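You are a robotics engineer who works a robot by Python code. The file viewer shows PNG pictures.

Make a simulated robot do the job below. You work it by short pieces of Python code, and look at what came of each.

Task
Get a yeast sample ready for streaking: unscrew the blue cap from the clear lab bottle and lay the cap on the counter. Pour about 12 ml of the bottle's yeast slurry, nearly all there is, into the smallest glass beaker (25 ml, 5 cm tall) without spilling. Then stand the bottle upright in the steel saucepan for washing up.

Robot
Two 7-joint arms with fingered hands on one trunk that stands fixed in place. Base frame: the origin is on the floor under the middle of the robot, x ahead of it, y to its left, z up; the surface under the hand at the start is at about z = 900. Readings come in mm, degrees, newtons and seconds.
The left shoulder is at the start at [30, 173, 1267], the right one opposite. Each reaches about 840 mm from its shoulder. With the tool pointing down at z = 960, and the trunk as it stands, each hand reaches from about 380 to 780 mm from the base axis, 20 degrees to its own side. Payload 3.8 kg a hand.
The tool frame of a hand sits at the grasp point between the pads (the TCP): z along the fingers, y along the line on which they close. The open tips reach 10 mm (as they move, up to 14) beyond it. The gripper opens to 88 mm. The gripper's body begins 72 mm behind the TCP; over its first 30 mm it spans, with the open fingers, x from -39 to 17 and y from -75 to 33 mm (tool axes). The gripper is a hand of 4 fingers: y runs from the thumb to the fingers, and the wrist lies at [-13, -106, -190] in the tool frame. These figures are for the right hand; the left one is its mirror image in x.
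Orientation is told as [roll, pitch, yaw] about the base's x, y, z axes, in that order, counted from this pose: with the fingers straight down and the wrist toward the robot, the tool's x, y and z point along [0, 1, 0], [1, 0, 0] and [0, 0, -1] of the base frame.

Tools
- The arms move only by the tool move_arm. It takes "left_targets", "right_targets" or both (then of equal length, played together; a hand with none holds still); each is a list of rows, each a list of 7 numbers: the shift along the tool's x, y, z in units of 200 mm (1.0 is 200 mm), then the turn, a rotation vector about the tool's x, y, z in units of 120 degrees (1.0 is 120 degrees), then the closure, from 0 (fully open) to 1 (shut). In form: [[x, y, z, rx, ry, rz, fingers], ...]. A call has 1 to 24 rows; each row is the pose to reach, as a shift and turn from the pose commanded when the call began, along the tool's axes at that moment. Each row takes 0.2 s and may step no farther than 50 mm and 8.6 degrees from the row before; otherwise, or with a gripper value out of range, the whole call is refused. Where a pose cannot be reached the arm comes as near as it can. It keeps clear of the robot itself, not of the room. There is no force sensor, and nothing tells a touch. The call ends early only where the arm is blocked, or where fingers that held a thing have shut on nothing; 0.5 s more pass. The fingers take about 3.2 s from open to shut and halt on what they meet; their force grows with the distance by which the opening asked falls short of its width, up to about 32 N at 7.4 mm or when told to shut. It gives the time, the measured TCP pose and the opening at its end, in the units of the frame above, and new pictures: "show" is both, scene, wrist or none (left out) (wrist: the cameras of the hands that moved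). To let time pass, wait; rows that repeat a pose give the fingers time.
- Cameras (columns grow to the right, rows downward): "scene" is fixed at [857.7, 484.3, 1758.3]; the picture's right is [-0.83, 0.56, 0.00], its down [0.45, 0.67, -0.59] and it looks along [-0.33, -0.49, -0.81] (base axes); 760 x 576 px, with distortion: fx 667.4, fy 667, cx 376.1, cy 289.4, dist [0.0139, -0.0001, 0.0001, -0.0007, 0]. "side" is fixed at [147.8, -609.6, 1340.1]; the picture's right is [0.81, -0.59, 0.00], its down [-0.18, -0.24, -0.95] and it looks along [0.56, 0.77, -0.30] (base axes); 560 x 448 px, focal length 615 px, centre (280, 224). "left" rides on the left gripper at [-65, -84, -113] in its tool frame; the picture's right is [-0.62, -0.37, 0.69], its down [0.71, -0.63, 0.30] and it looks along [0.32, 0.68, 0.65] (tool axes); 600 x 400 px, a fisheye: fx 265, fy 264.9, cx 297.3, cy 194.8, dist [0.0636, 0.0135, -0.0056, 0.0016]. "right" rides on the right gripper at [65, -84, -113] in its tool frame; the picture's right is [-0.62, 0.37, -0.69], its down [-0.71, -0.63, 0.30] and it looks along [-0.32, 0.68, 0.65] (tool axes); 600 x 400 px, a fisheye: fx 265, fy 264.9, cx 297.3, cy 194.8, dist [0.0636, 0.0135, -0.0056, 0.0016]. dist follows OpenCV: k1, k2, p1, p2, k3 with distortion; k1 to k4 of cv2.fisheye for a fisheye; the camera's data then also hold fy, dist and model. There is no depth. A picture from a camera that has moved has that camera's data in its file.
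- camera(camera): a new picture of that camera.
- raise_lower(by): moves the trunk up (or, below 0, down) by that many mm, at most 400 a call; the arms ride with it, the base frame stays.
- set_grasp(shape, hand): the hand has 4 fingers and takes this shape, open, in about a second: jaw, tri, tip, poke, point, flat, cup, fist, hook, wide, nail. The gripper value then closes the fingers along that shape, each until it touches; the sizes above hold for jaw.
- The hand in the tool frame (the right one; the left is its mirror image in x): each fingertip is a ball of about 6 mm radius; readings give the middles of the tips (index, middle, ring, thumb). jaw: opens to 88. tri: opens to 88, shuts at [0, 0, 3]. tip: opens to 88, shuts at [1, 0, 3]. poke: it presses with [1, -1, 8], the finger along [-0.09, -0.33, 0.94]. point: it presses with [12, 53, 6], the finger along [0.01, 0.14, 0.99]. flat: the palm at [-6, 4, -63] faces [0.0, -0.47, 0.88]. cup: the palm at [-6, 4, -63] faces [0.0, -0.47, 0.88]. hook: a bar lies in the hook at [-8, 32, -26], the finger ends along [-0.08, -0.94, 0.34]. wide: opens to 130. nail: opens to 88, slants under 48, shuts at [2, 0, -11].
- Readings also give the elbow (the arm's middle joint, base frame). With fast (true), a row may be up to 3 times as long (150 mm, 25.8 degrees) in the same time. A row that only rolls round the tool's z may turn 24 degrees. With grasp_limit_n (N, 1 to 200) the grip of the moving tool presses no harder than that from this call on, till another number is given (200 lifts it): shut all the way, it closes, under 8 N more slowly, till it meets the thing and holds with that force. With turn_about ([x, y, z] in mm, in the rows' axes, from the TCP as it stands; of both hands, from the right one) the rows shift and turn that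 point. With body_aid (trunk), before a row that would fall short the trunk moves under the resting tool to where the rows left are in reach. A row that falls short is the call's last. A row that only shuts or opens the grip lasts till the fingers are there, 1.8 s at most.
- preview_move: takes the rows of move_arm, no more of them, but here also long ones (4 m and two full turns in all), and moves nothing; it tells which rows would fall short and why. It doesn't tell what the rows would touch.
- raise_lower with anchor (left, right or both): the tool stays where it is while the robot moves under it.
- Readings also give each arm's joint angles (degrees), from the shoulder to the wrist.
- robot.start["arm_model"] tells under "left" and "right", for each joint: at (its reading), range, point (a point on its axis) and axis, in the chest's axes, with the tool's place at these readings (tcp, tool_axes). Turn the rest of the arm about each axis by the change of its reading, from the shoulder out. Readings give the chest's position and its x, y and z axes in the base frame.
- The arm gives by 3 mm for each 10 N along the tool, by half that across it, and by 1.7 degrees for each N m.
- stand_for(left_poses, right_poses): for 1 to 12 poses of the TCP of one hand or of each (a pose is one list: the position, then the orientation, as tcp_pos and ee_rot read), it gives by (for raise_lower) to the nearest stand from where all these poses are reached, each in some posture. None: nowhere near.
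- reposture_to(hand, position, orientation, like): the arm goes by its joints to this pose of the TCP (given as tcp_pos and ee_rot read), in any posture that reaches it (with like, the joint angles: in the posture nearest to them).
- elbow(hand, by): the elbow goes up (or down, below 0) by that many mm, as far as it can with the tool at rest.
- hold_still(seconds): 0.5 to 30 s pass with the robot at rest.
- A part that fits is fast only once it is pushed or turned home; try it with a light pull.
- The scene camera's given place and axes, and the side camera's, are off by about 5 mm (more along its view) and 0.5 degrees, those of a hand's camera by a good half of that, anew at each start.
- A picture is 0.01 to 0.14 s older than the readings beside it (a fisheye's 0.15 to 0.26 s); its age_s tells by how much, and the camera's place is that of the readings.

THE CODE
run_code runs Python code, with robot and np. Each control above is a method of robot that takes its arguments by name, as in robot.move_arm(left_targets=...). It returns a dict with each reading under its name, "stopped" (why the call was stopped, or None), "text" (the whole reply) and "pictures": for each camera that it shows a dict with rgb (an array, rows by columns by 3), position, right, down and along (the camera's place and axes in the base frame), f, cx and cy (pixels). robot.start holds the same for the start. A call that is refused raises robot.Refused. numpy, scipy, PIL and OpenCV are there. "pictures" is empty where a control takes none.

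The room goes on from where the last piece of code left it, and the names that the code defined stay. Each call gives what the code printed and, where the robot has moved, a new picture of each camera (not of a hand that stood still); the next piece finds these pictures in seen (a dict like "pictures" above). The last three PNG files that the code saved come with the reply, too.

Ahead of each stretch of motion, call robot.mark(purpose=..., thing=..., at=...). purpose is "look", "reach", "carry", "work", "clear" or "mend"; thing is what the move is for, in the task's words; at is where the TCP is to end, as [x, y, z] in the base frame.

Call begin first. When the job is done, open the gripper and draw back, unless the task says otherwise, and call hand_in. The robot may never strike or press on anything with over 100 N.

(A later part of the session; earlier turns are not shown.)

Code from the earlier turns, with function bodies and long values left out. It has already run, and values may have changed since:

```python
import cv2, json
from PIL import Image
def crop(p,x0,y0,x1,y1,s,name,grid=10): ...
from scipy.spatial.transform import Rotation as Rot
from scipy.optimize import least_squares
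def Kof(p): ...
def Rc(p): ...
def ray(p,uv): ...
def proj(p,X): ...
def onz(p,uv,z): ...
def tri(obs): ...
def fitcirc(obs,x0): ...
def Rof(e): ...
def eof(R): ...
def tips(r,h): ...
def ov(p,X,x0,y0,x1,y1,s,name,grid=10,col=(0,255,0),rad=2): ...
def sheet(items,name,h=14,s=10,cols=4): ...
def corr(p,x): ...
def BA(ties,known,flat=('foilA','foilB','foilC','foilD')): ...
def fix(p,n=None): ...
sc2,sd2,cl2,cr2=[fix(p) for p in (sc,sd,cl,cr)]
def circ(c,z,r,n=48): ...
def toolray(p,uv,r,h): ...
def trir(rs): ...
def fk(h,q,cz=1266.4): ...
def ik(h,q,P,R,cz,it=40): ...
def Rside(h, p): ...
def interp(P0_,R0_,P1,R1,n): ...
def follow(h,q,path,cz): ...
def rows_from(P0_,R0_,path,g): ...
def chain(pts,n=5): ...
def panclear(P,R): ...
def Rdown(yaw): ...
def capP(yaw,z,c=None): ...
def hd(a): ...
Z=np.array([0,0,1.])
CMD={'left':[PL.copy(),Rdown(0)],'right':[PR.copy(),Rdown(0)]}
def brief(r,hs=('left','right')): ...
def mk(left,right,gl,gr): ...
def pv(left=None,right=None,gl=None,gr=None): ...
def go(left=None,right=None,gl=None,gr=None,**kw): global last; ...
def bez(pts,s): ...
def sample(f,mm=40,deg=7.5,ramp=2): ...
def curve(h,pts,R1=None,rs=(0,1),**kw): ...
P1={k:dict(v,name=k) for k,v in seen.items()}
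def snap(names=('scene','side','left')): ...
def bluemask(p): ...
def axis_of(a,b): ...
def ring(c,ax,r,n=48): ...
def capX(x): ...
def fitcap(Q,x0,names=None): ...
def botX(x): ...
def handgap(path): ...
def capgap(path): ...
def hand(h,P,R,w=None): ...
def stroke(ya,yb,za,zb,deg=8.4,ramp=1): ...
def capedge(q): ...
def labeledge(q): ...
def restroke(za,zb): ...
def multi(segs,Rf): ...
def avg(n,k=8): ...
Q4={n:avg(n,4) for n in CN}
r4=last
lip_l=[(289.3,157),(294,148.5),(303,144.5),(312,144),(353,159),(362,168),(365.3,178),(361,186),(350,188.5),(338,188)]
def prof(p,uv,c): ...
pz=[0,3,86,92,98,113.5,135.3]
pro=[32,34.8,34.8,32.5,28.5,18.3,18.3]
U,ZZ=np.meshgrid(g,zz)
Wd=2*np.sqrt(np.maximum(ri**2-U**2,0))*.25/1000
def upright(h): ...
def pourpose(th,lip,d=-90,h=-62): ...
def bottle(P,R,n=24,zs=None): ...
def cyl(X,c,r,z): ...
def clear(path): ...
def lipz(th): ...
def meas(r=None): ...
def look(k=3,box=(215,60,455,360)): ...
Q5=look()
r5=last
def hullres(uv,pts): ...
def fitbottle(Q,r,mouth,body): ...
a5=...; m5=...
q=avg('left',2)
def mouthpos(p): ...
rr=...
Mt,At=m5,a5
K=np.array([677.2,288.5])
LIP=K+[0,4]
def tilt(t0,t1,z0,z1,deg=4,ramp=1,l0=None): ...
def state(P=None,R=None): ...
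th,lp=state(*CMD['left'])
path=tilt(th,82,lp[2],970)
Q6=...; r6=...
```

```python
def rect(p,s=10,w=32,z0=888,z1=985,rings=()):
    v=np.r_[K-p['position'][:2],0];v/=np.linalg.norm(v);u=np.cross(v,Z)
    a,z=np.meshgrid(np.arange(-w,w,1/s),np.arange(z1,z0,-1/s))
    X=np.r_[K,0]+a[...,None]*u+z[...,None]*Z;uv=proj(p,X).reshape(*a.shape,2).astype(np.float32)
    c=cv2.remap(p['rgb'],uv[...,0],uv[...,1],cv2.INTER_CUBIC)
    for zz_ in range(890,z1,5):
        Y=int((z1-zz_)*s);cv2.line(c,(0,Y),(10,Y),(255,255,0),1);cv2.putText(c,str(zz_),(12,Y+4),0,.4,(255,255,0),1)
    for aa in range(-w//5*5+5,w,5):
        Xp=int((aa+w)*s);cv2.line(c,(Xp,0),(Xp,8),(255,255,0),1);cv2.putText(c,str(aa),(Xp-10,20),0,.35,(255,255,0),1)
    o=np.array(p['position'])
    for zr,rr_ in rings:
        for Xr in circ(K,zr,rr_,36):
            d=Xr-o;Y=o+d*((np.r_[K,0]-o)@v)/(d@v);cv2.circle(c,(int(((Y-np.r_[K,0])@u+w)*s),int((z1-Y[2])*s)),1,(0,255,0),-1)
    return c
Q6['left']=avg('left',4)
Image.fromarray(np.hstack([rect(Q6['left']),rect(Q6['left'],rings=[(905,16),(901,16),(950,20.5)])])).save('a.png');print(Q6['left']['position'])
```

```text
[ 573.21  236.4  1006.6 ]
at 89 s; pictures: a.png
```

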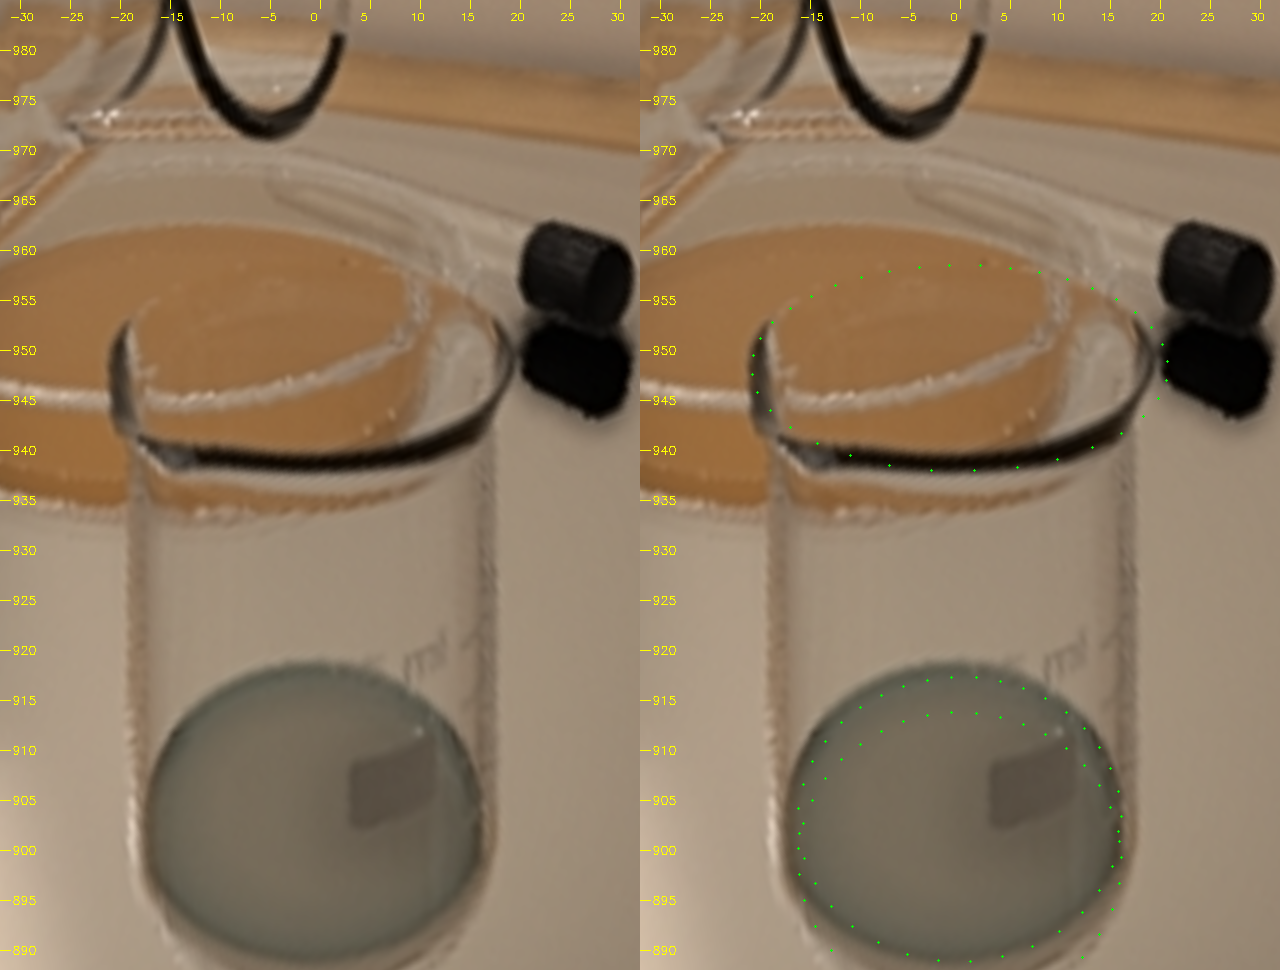

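```python
LIP=K+[0,3.5]
path=tilt(82,90,970,962,deg=3)+[pourpose(t,np.r_[LIP,np.interp(t,[90,98],[962,959.5])]) for t in np.arange(91,98.1,1)]
clear(path[-3:])
def watch(r,n=3):
    ps=[fix(dict(r['pictures']['left']),'left')]+[avg('left',1) for i in range(n)]
    print(state(),[mouthpos(p) for p in ps])
    Image.fromarray(np.hstack([rect(p,8,w=40,z1=995) for p in (ps[0],ps[-1])])).save('a.png');crop(ps[-1],230,60,520,360,4,'b.png',20);return ps
if pv(left=path):
    r=go(left=path,show='wrist');W1=watch(r)
```

```text
tilt beaker dish flame pan cap counter
[[ 96.   8.  31. 124. 349. 323.  47.]
 [ 97.   8.  32. 123. 348. 323.  47.]
 [ 98.   7.  32. 123. 348. 322.  48.]]
every row is in reach
t 93.6 stopped None chest z 1142.8
left [679.3, 346.6, 983.7] [41.0, -27.4, -5.4] w 53.3 err [0.84 0.5  0.51] [ 0.14  0.09 -0.1 ] q [-20.2, 64.2, -49.0, 91.1, 23.9, -36.6, -27.9]
(np.float64(98.12262135726534), array([677.94, 292.55, 959.88])) [(np.float64(279.91), np.float64(353.28)), (np.float64(279.97), np.float64(353.34)), (np.float64(279.97), np.float64(353.35)), (np.float64(279.95), np.float64(353.35))]
at 95 s; pictures: scene, left, side, a.png, b.png
```

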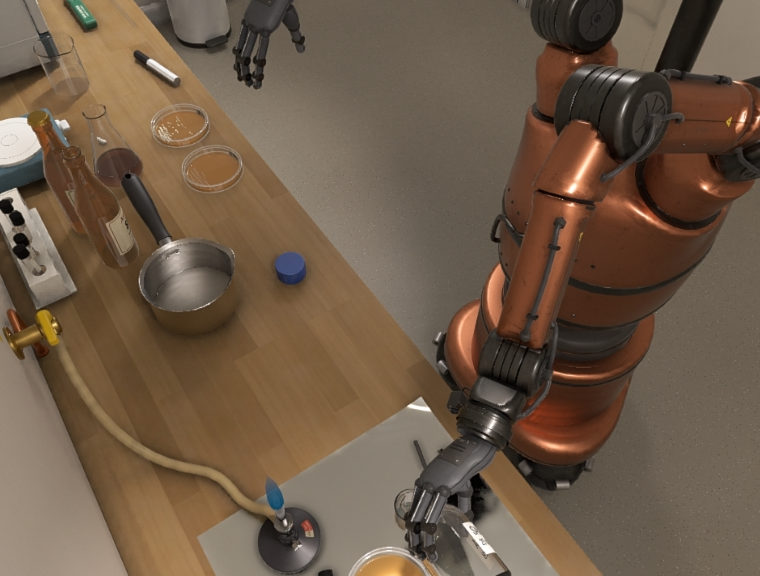

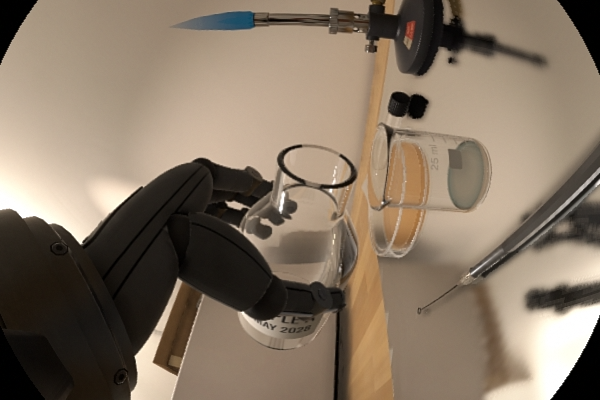

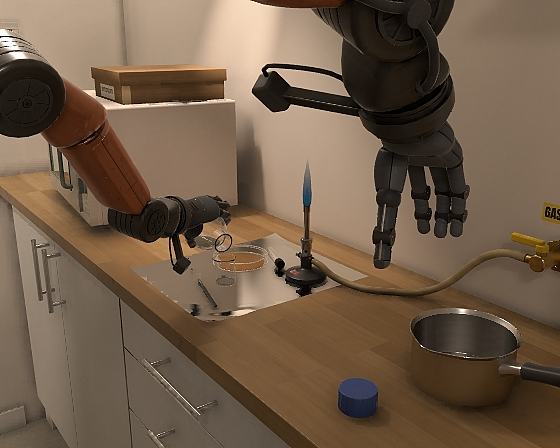

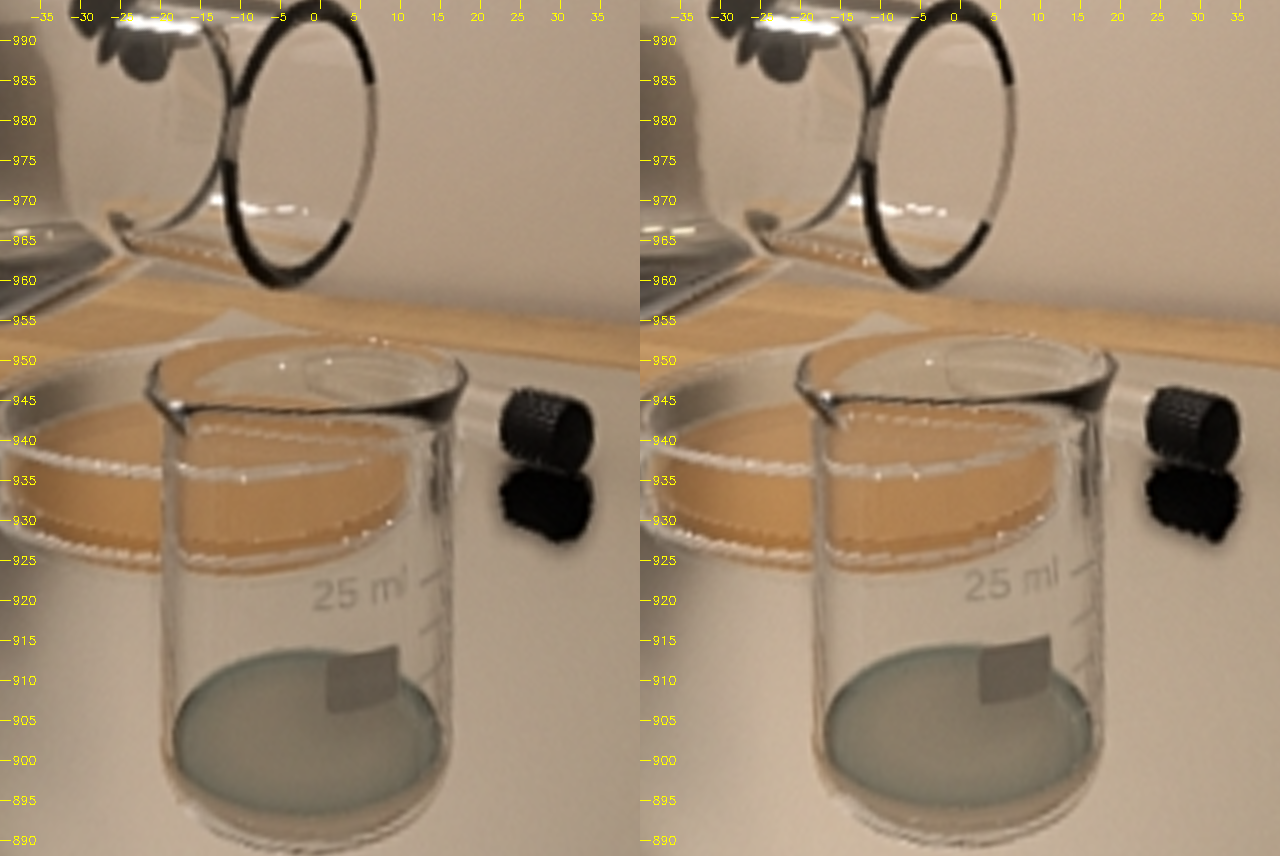

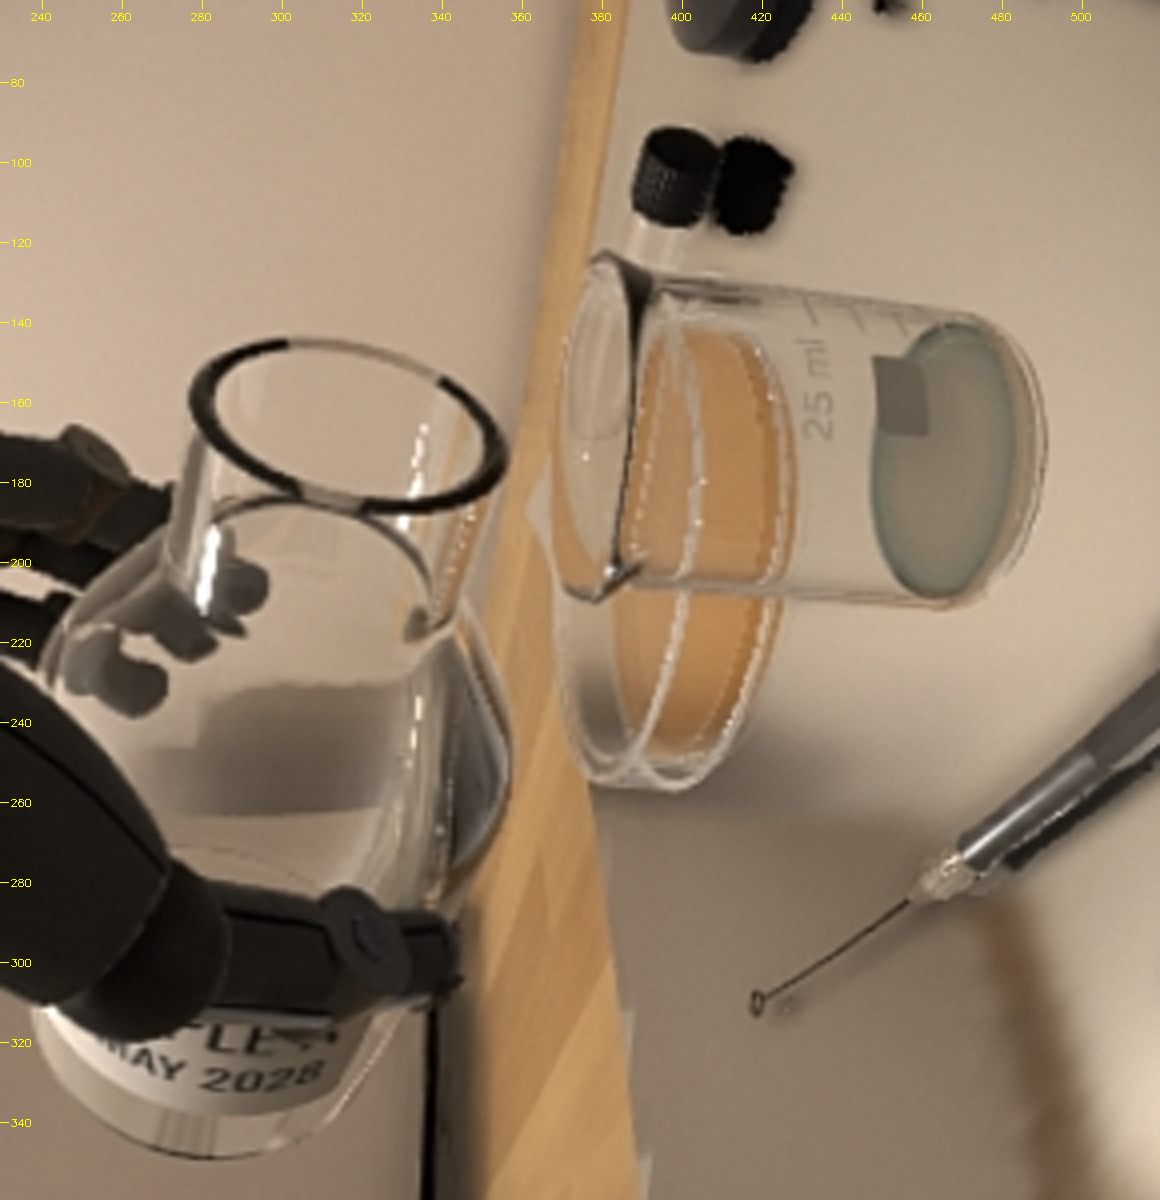

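```python
path=[pourpose(t,np.r_[LIP,np.interp(t,[98,107],[959.5,958])]) for t in np.linspace(98,107,15)[1:]]
clear(path[-1:])
if pv(left=path):
    r=go(left=path,show='wrist');W2=watch(r)
```

```text
tilt beaker dish flame pan cap counter
[[107.   6.  38. 118. 345. 318.  47.]]
every row is in reach
t 100.7 stopped None chest z 1141.0
left [679.0, 341.1, 991.2] [50.8, -26.3, -9.8] w 53.2 err [ 0.54 -0.63  1.33] [-0.05  0.04 -0.05] q [-24.8, 69.3, -54.6, 91.4, 29.9, -38.6, -33.0]
(np.float64(106.93245741603178), array([677.69, 291.34, 959.38])) [(np.float64(280.5), np.float64(353.63)), (np.float64(280.64), np.float64(353.88)), (np.float64(280.6), np.float64(353.81)), (np.float64(280.6), np.float64(354.01))]
at 102 s; pictures: scene, left, side, a.png, b.png
```

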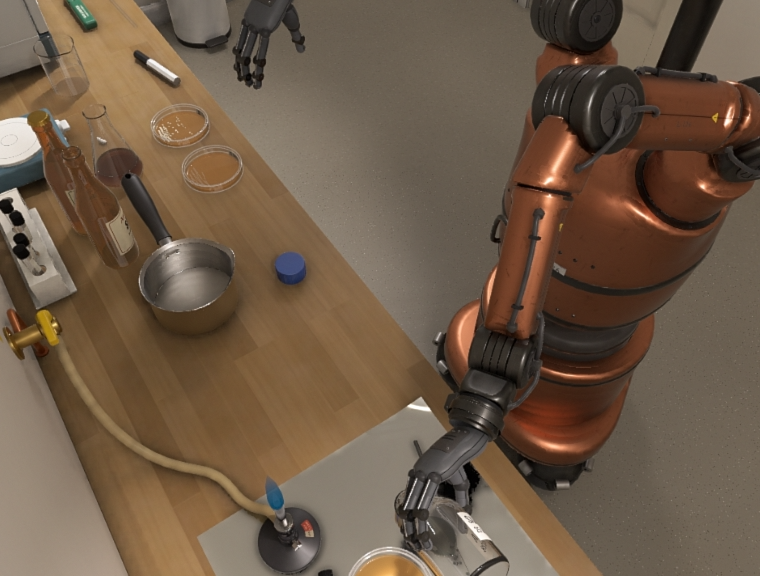

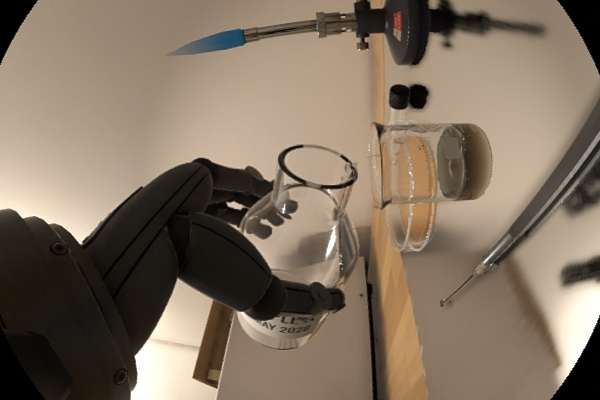

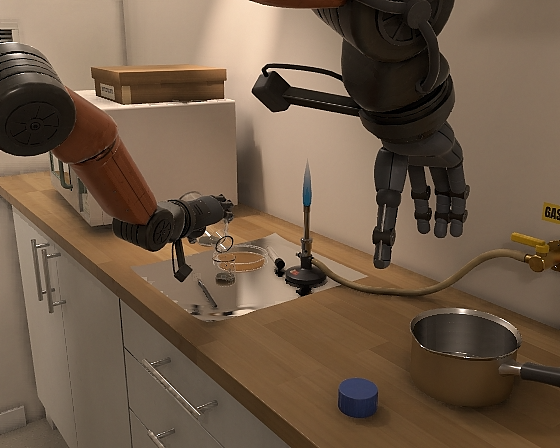

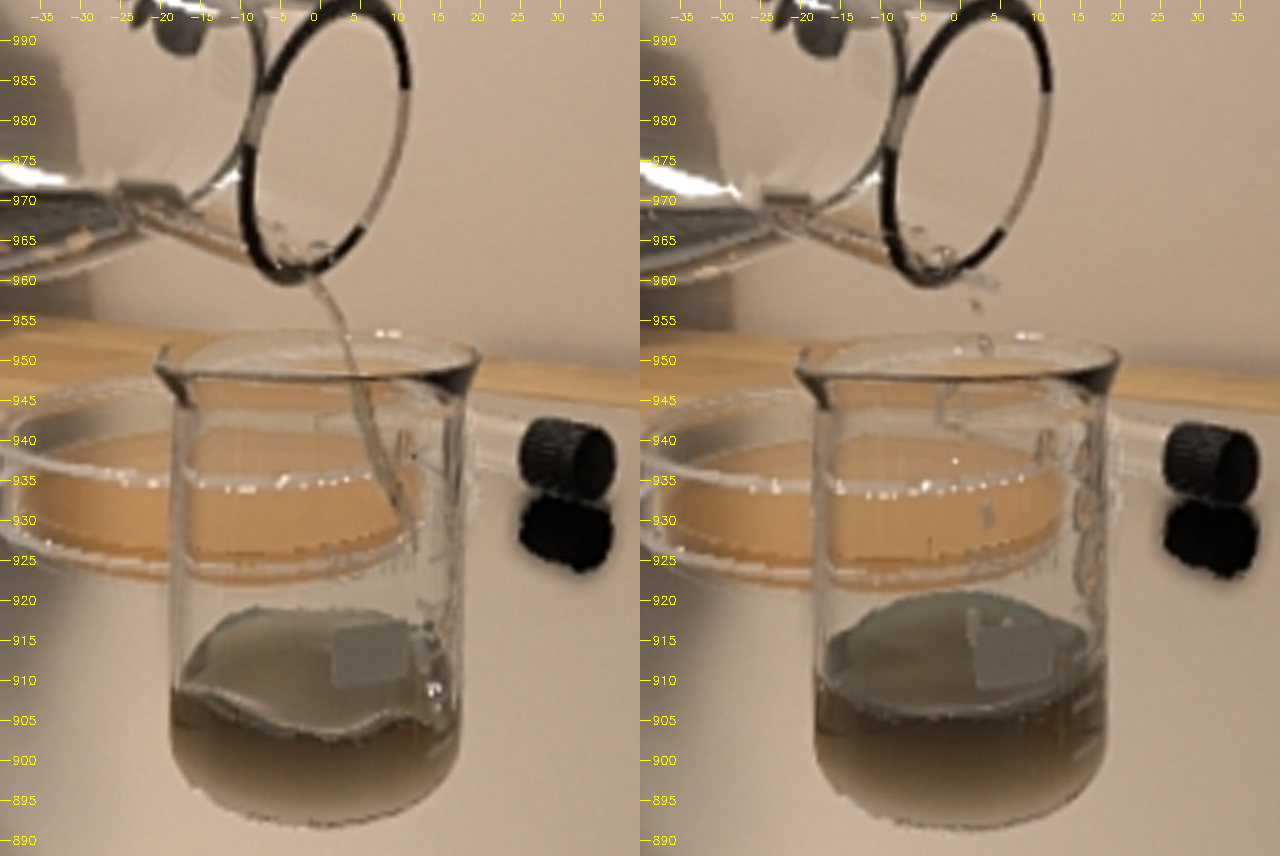

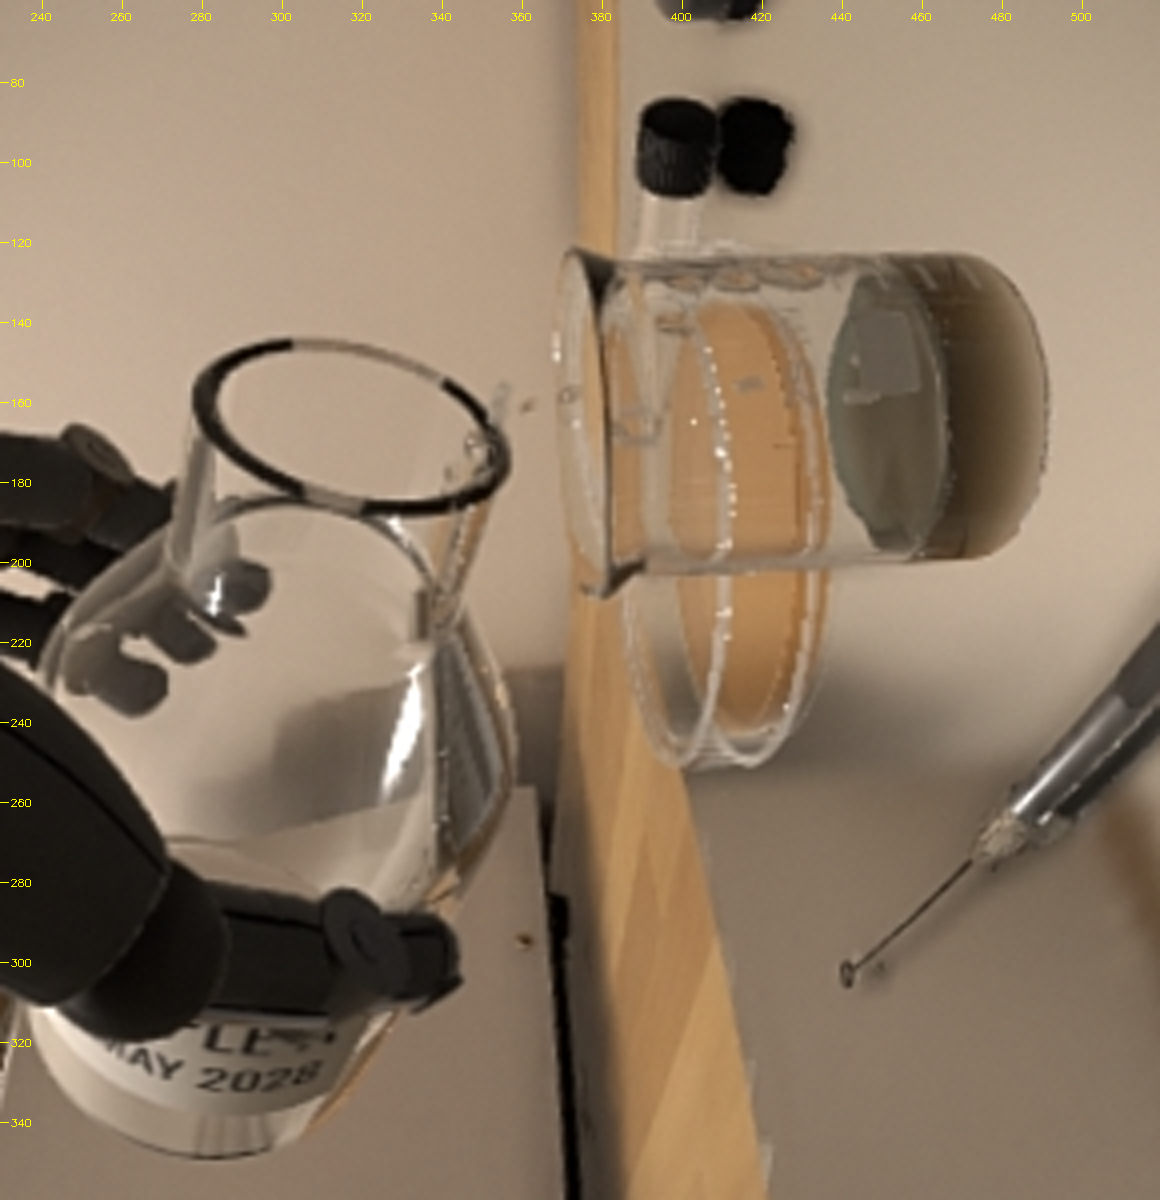

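```python
L2=avg('left',3)
b=dict(W1[-1]);b['rgb']=np.mean([p['rgb'] for p in W1[2:]],0).astype(np.uint8)
Image.fromarray(np.hstack([rect(b,14,w=24,z0=886,z1=965),rect(L2,14,w=24,z0=886,z1=965)])).save('a.png');print(b['position'],L2['position'])
def unwrap(p,rad=17.9,s=12):
    a,z=np.meshgrid(np.radians(np.arange(120,300,.25)),np.arange(955,895,-1/s))
    X=np.stack([K[0]+rad*np.cos(a),K[1]+rad*np.sin(a),z],-1);uv=proj(p,X).reshape(*a.shape,2).astype(np.float32)
    c=cv2.remap(p['rgb'],uv[...,0],uv[...,1],cv2.INTER_CUBIC)
    for zz_ in range(896,955):
        Y=int((955-zz_)*s)
        for x0 in (0,250,500): cv2.line(c,(x0,Y),(x0+(10 if zz_%5==0 else 3),Y),(255,255,0),1)
        if zz_%5==0:cv2.putText(c,str(zz_),(12,Y+4),0,.4,(255,255,0),1)
    return c
Image.fromarray(np.hstack([unwrap(b),unwrap(L2)])).save('b.png')
```

```text
[572.62 230.06 976.96] [571.21 225.92 968.23]
at 104 s; pictures: a.png, b.png
```

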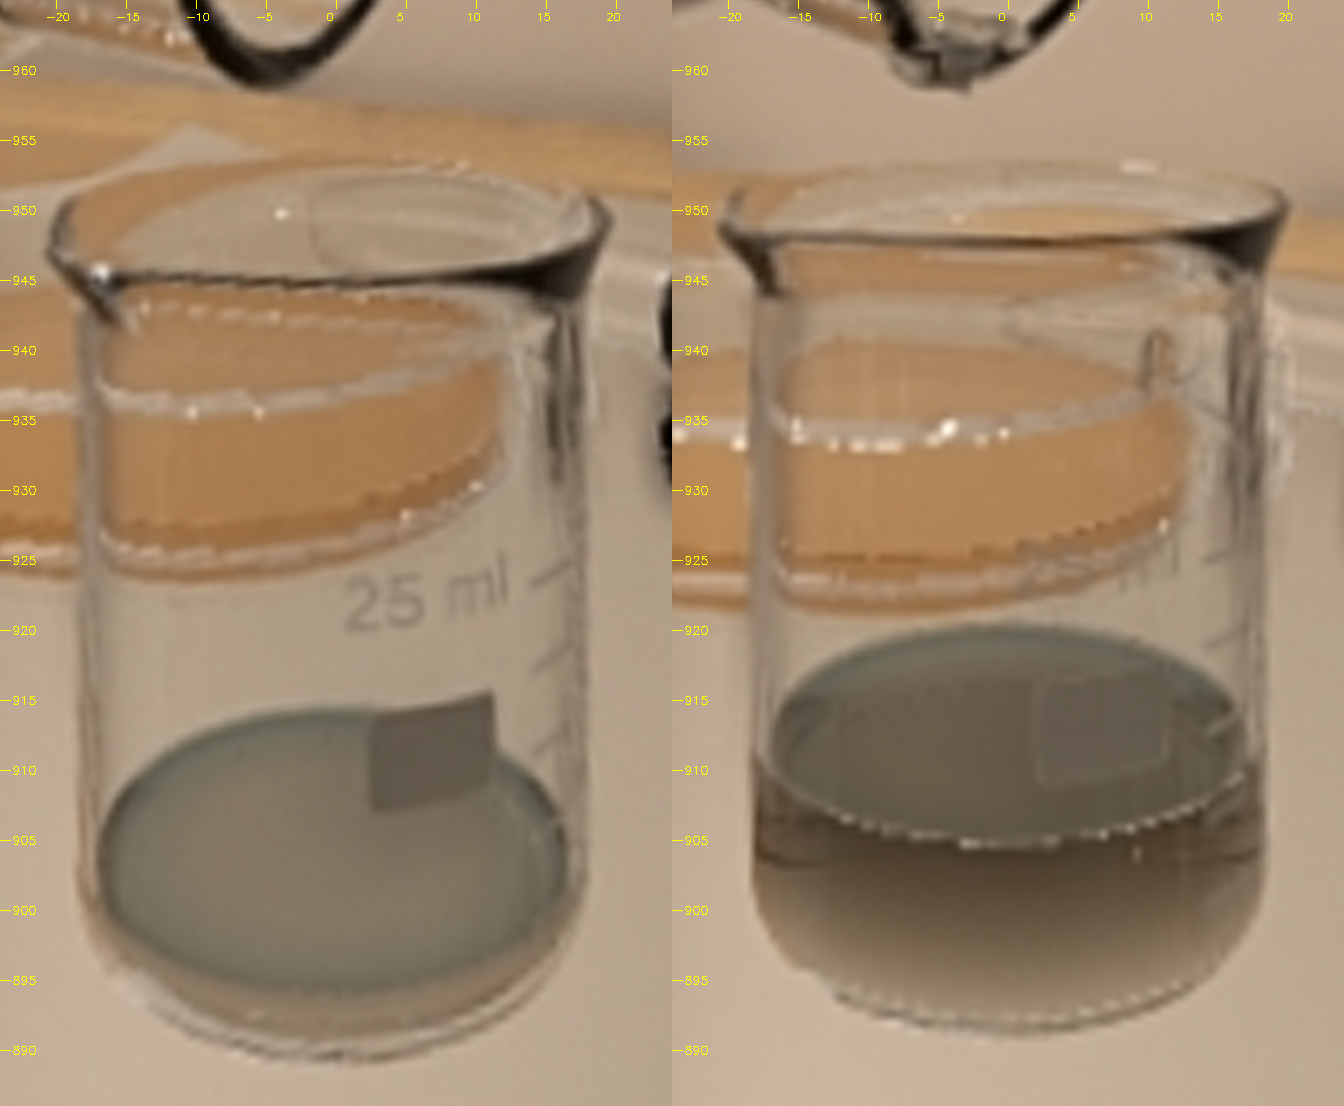

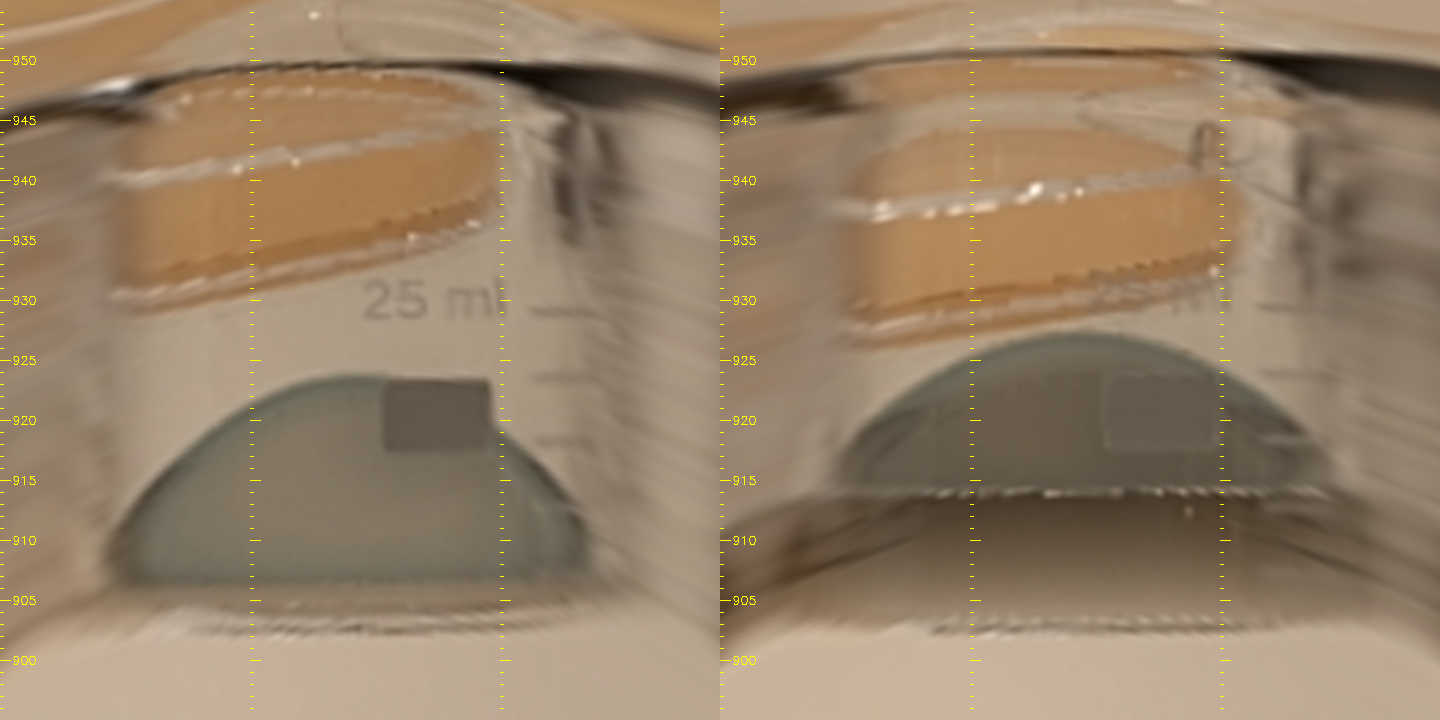

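```python
def surface(P,R,vol):
    a=R@At;t=np.arccos(a[2]);H=ZZ*np.cos(t)-U*np.sin(t);m=(ZZ<113.5)
    i=np.argsort(H[m]);h=H[m][i][np.searchsorted(np.cumsum(Wd[m][i]),vol)]
    dn=-Z+a*a[2];dn/=np.linalg.norm(dn);sv=np.cross(a,dn);O=P+R@Mt-135.3*a;X=[]
    for z in np.arange(2.5,114,1.5):
        u=(z*np.cos(t)-h)/np.sin(t);r_=np.interp(z,pz,pro)-2.6
        if abs(u)<r_:
            w=np.sqrt(r_**2-u**2);X+=[O+z*a+u*dn+s*w*sv for s in ((-1,1) if z>3 else np.linspace(-1,1,15))]
    return np.array(X)
def mov(p,Xs,x0,y0,x1,y1,s):
    c=crop(p,x0,y0,x1,y1,s,None,10)
    for X,col in zip(Xs,[(255,0,0),(0,255,0),(0,200,255)]):
        for u,v in proj(p,X): cv2.circle(c,(int((u-x0+.5)*s),int((v-y0+.5)*s)),1,col,-1)
    return c
Xs=[surface(*meas(r5),v) for v in (11,15,20)]
Image.fromarray(np.hstack([mov(Q5['left'],Xs,270,260,350,355,9),mov(Q5['side'],Xs,170,210,220,267,15)])).save('a.png')
Xs=[surface(*meas(r6),v) for v in (11,15,20)]
Image.fromarray(np.hstack([mov(Q6['left'],Xs,290,215,370,310,9),mov(Q6['scene'],Xs,420,519,480,576,15)])).save('b.png')
Xs=[surface(*meas(),v) for v in (4,6,8)]
Xb=[surface(np.array([679.3,346.6,983.7]),Rof([41,-27.4,-5.4]),v) for v in (11,15,20)]
Image.fromarray(np.hstack([mov(W1[0],Xb,300,200,370,300,10),mov(W2[0]|{'rgb':L2['rgb']},Xs,300,200,370,300,10)])).save('c.png')
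```

```text
at 104 s; pictures: a.png, b.png, c.png
```

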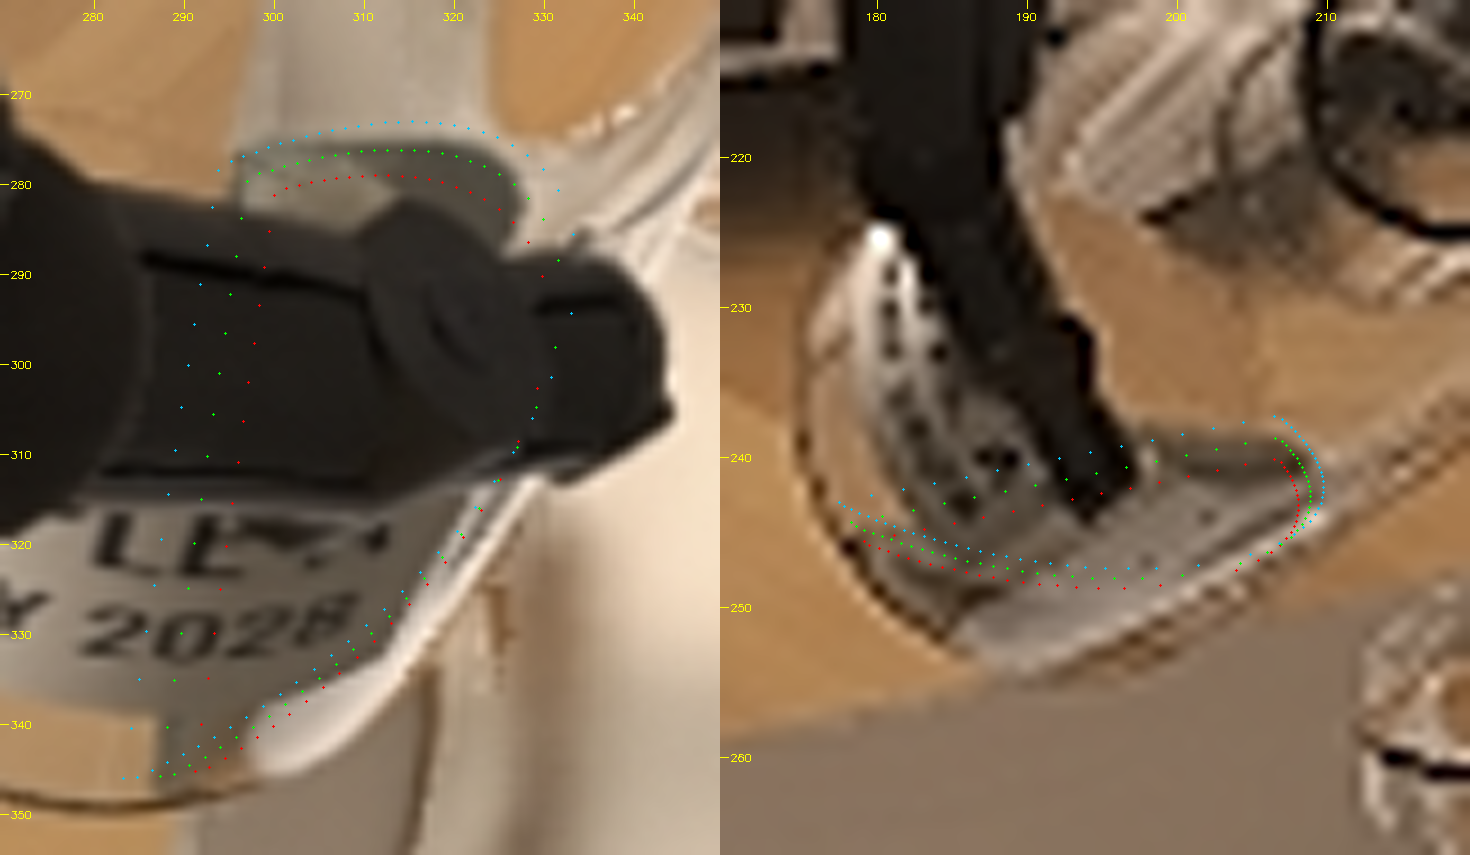

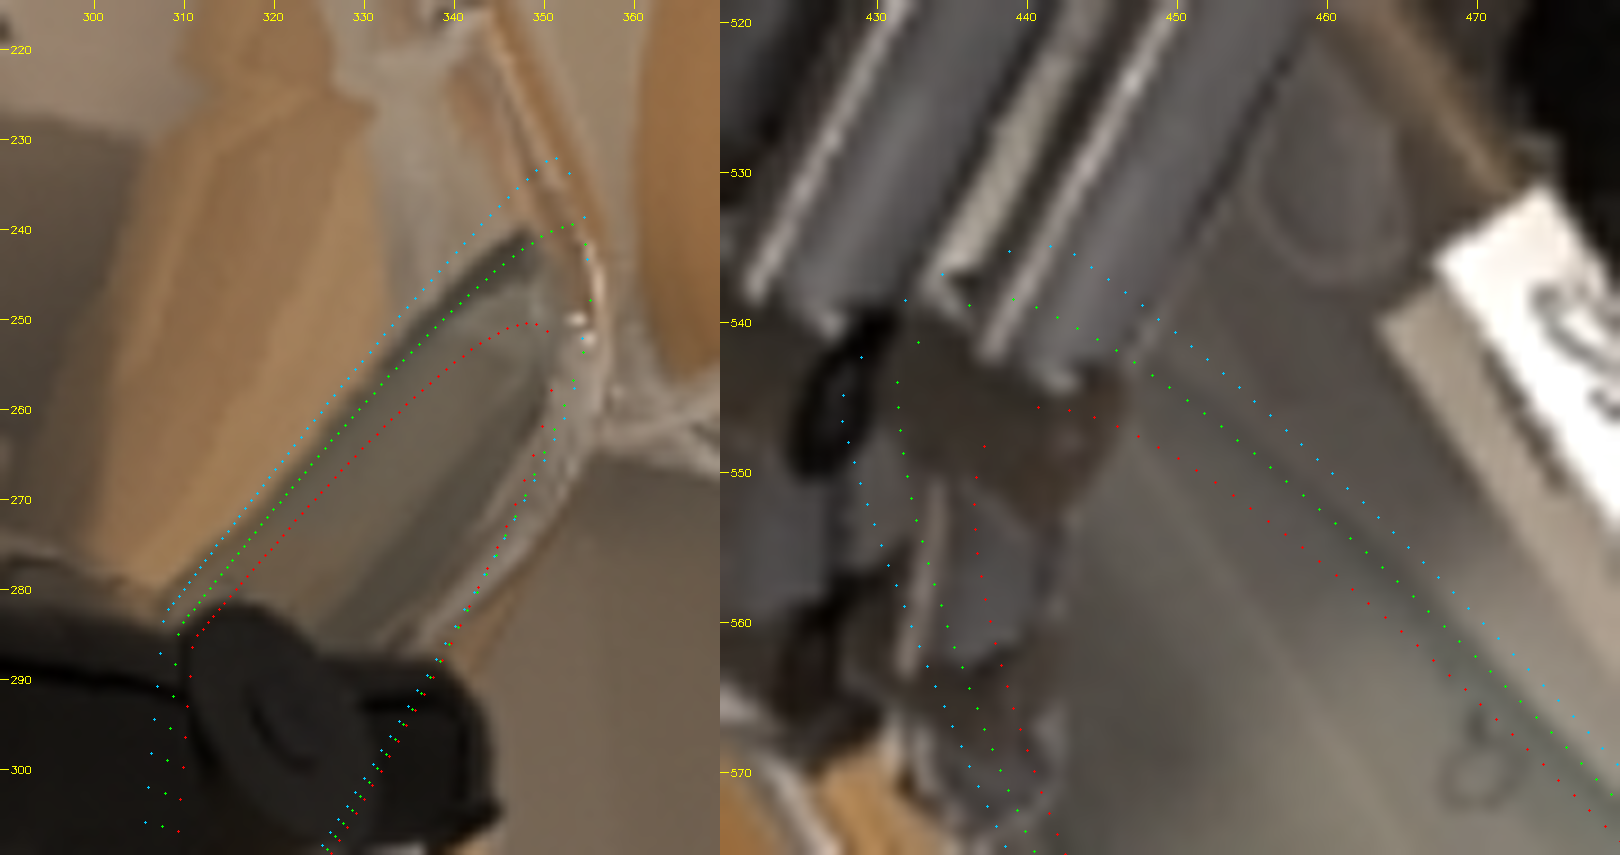

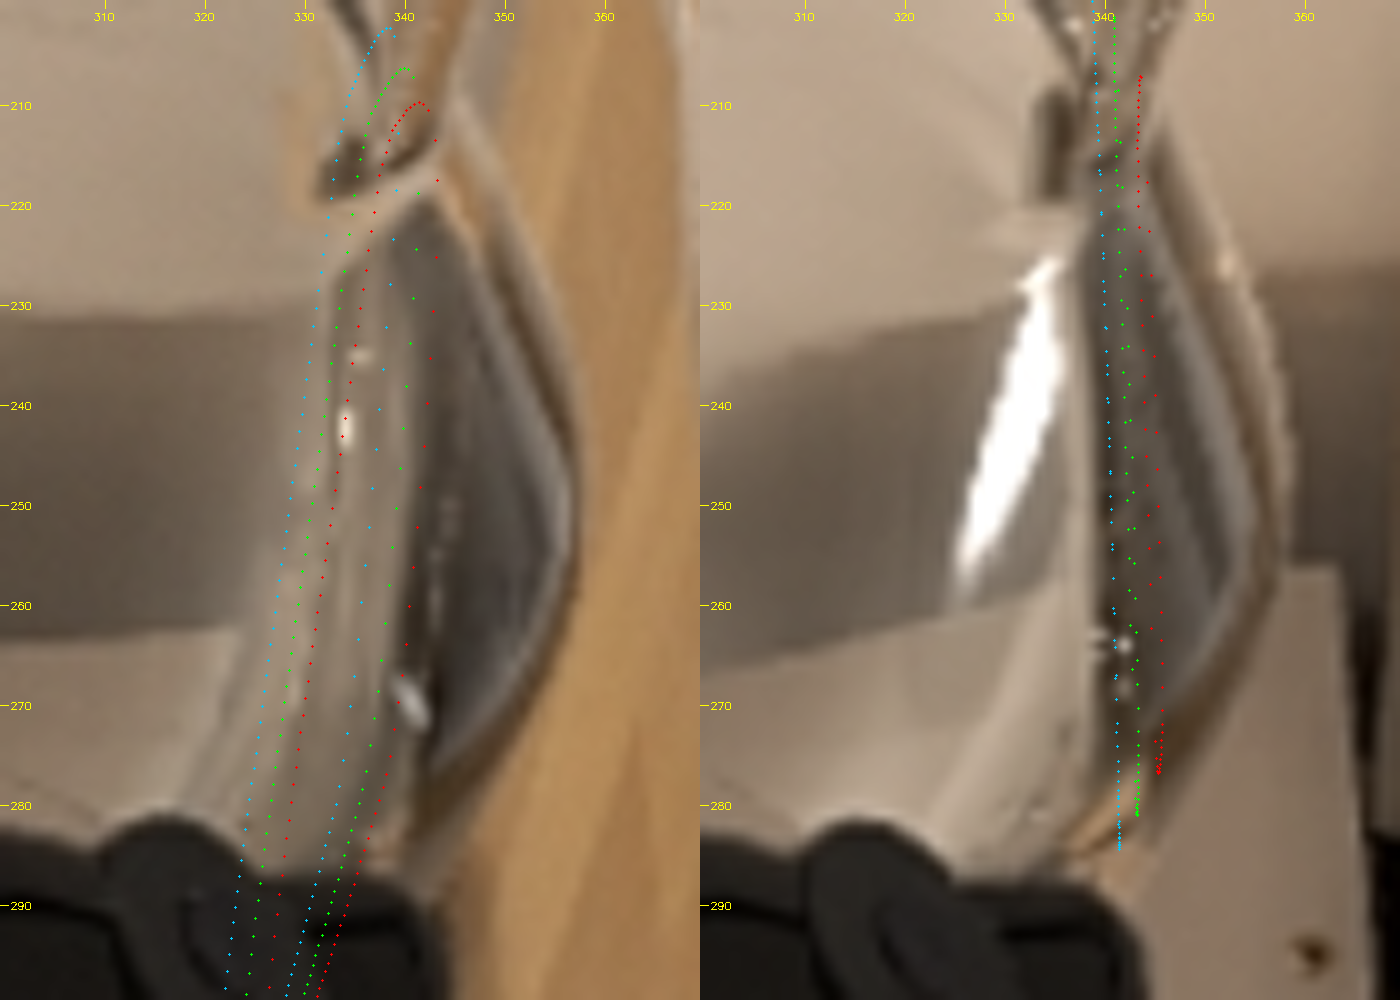

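```python
path=[pourpose(t,np.r_[K+[0,np.interp(t,[107,109],[3.5,5.5])],958]) for t in np.linspace(107,113.5,11)[1:]]
LIP=K+[0,5.5];clear(path[-1:])
if pv(left=path):
    r=go(left=path,show='wrist');W3=watch(r,6)
    L3=avg('left',3)
    Image.fromarray(np.hstack([rect(L3,14,w=24,z0=886,z1=965)[:1100],np.pad(unwrap(L3),((0,380),(0,0),(0,0)))])).save('c.png')
```

```text
tilt beaker dish flame pan cap counter
[[113.   6.  44. 115. 346. 314.  39.]]
every row is in reach
t 109.0 stopped None chest z 1141.0
left [678.4, 337.8, 996.6] [57.8, -24.9, -12.9] w 53.2 err [-0.06 -2.    1.31] [-0.09  0.17 -0.11] q [-27.1, 72.7, -57.5, 91.2, 33.9, -40.4, -37.3]
(np.float64(113.39610907883235), array([677.  , 291.94, 959.38])) [(np.float64(280.74), np.float64(354.16)), (np.float64(280.74), np.float64(352.66)), (np.float64(280.73), np.float64(354.17)), (np.float64(280.72), np.float64(353.66)), (np.float64(280.73), np.float64(354.11)), (np.float64(280.73), np.float64(353.07)), (np.float64(280.73), np.float64(353.19))]
at 113 s; pictures: scene, left, side, a.png, b.png, c.png
```

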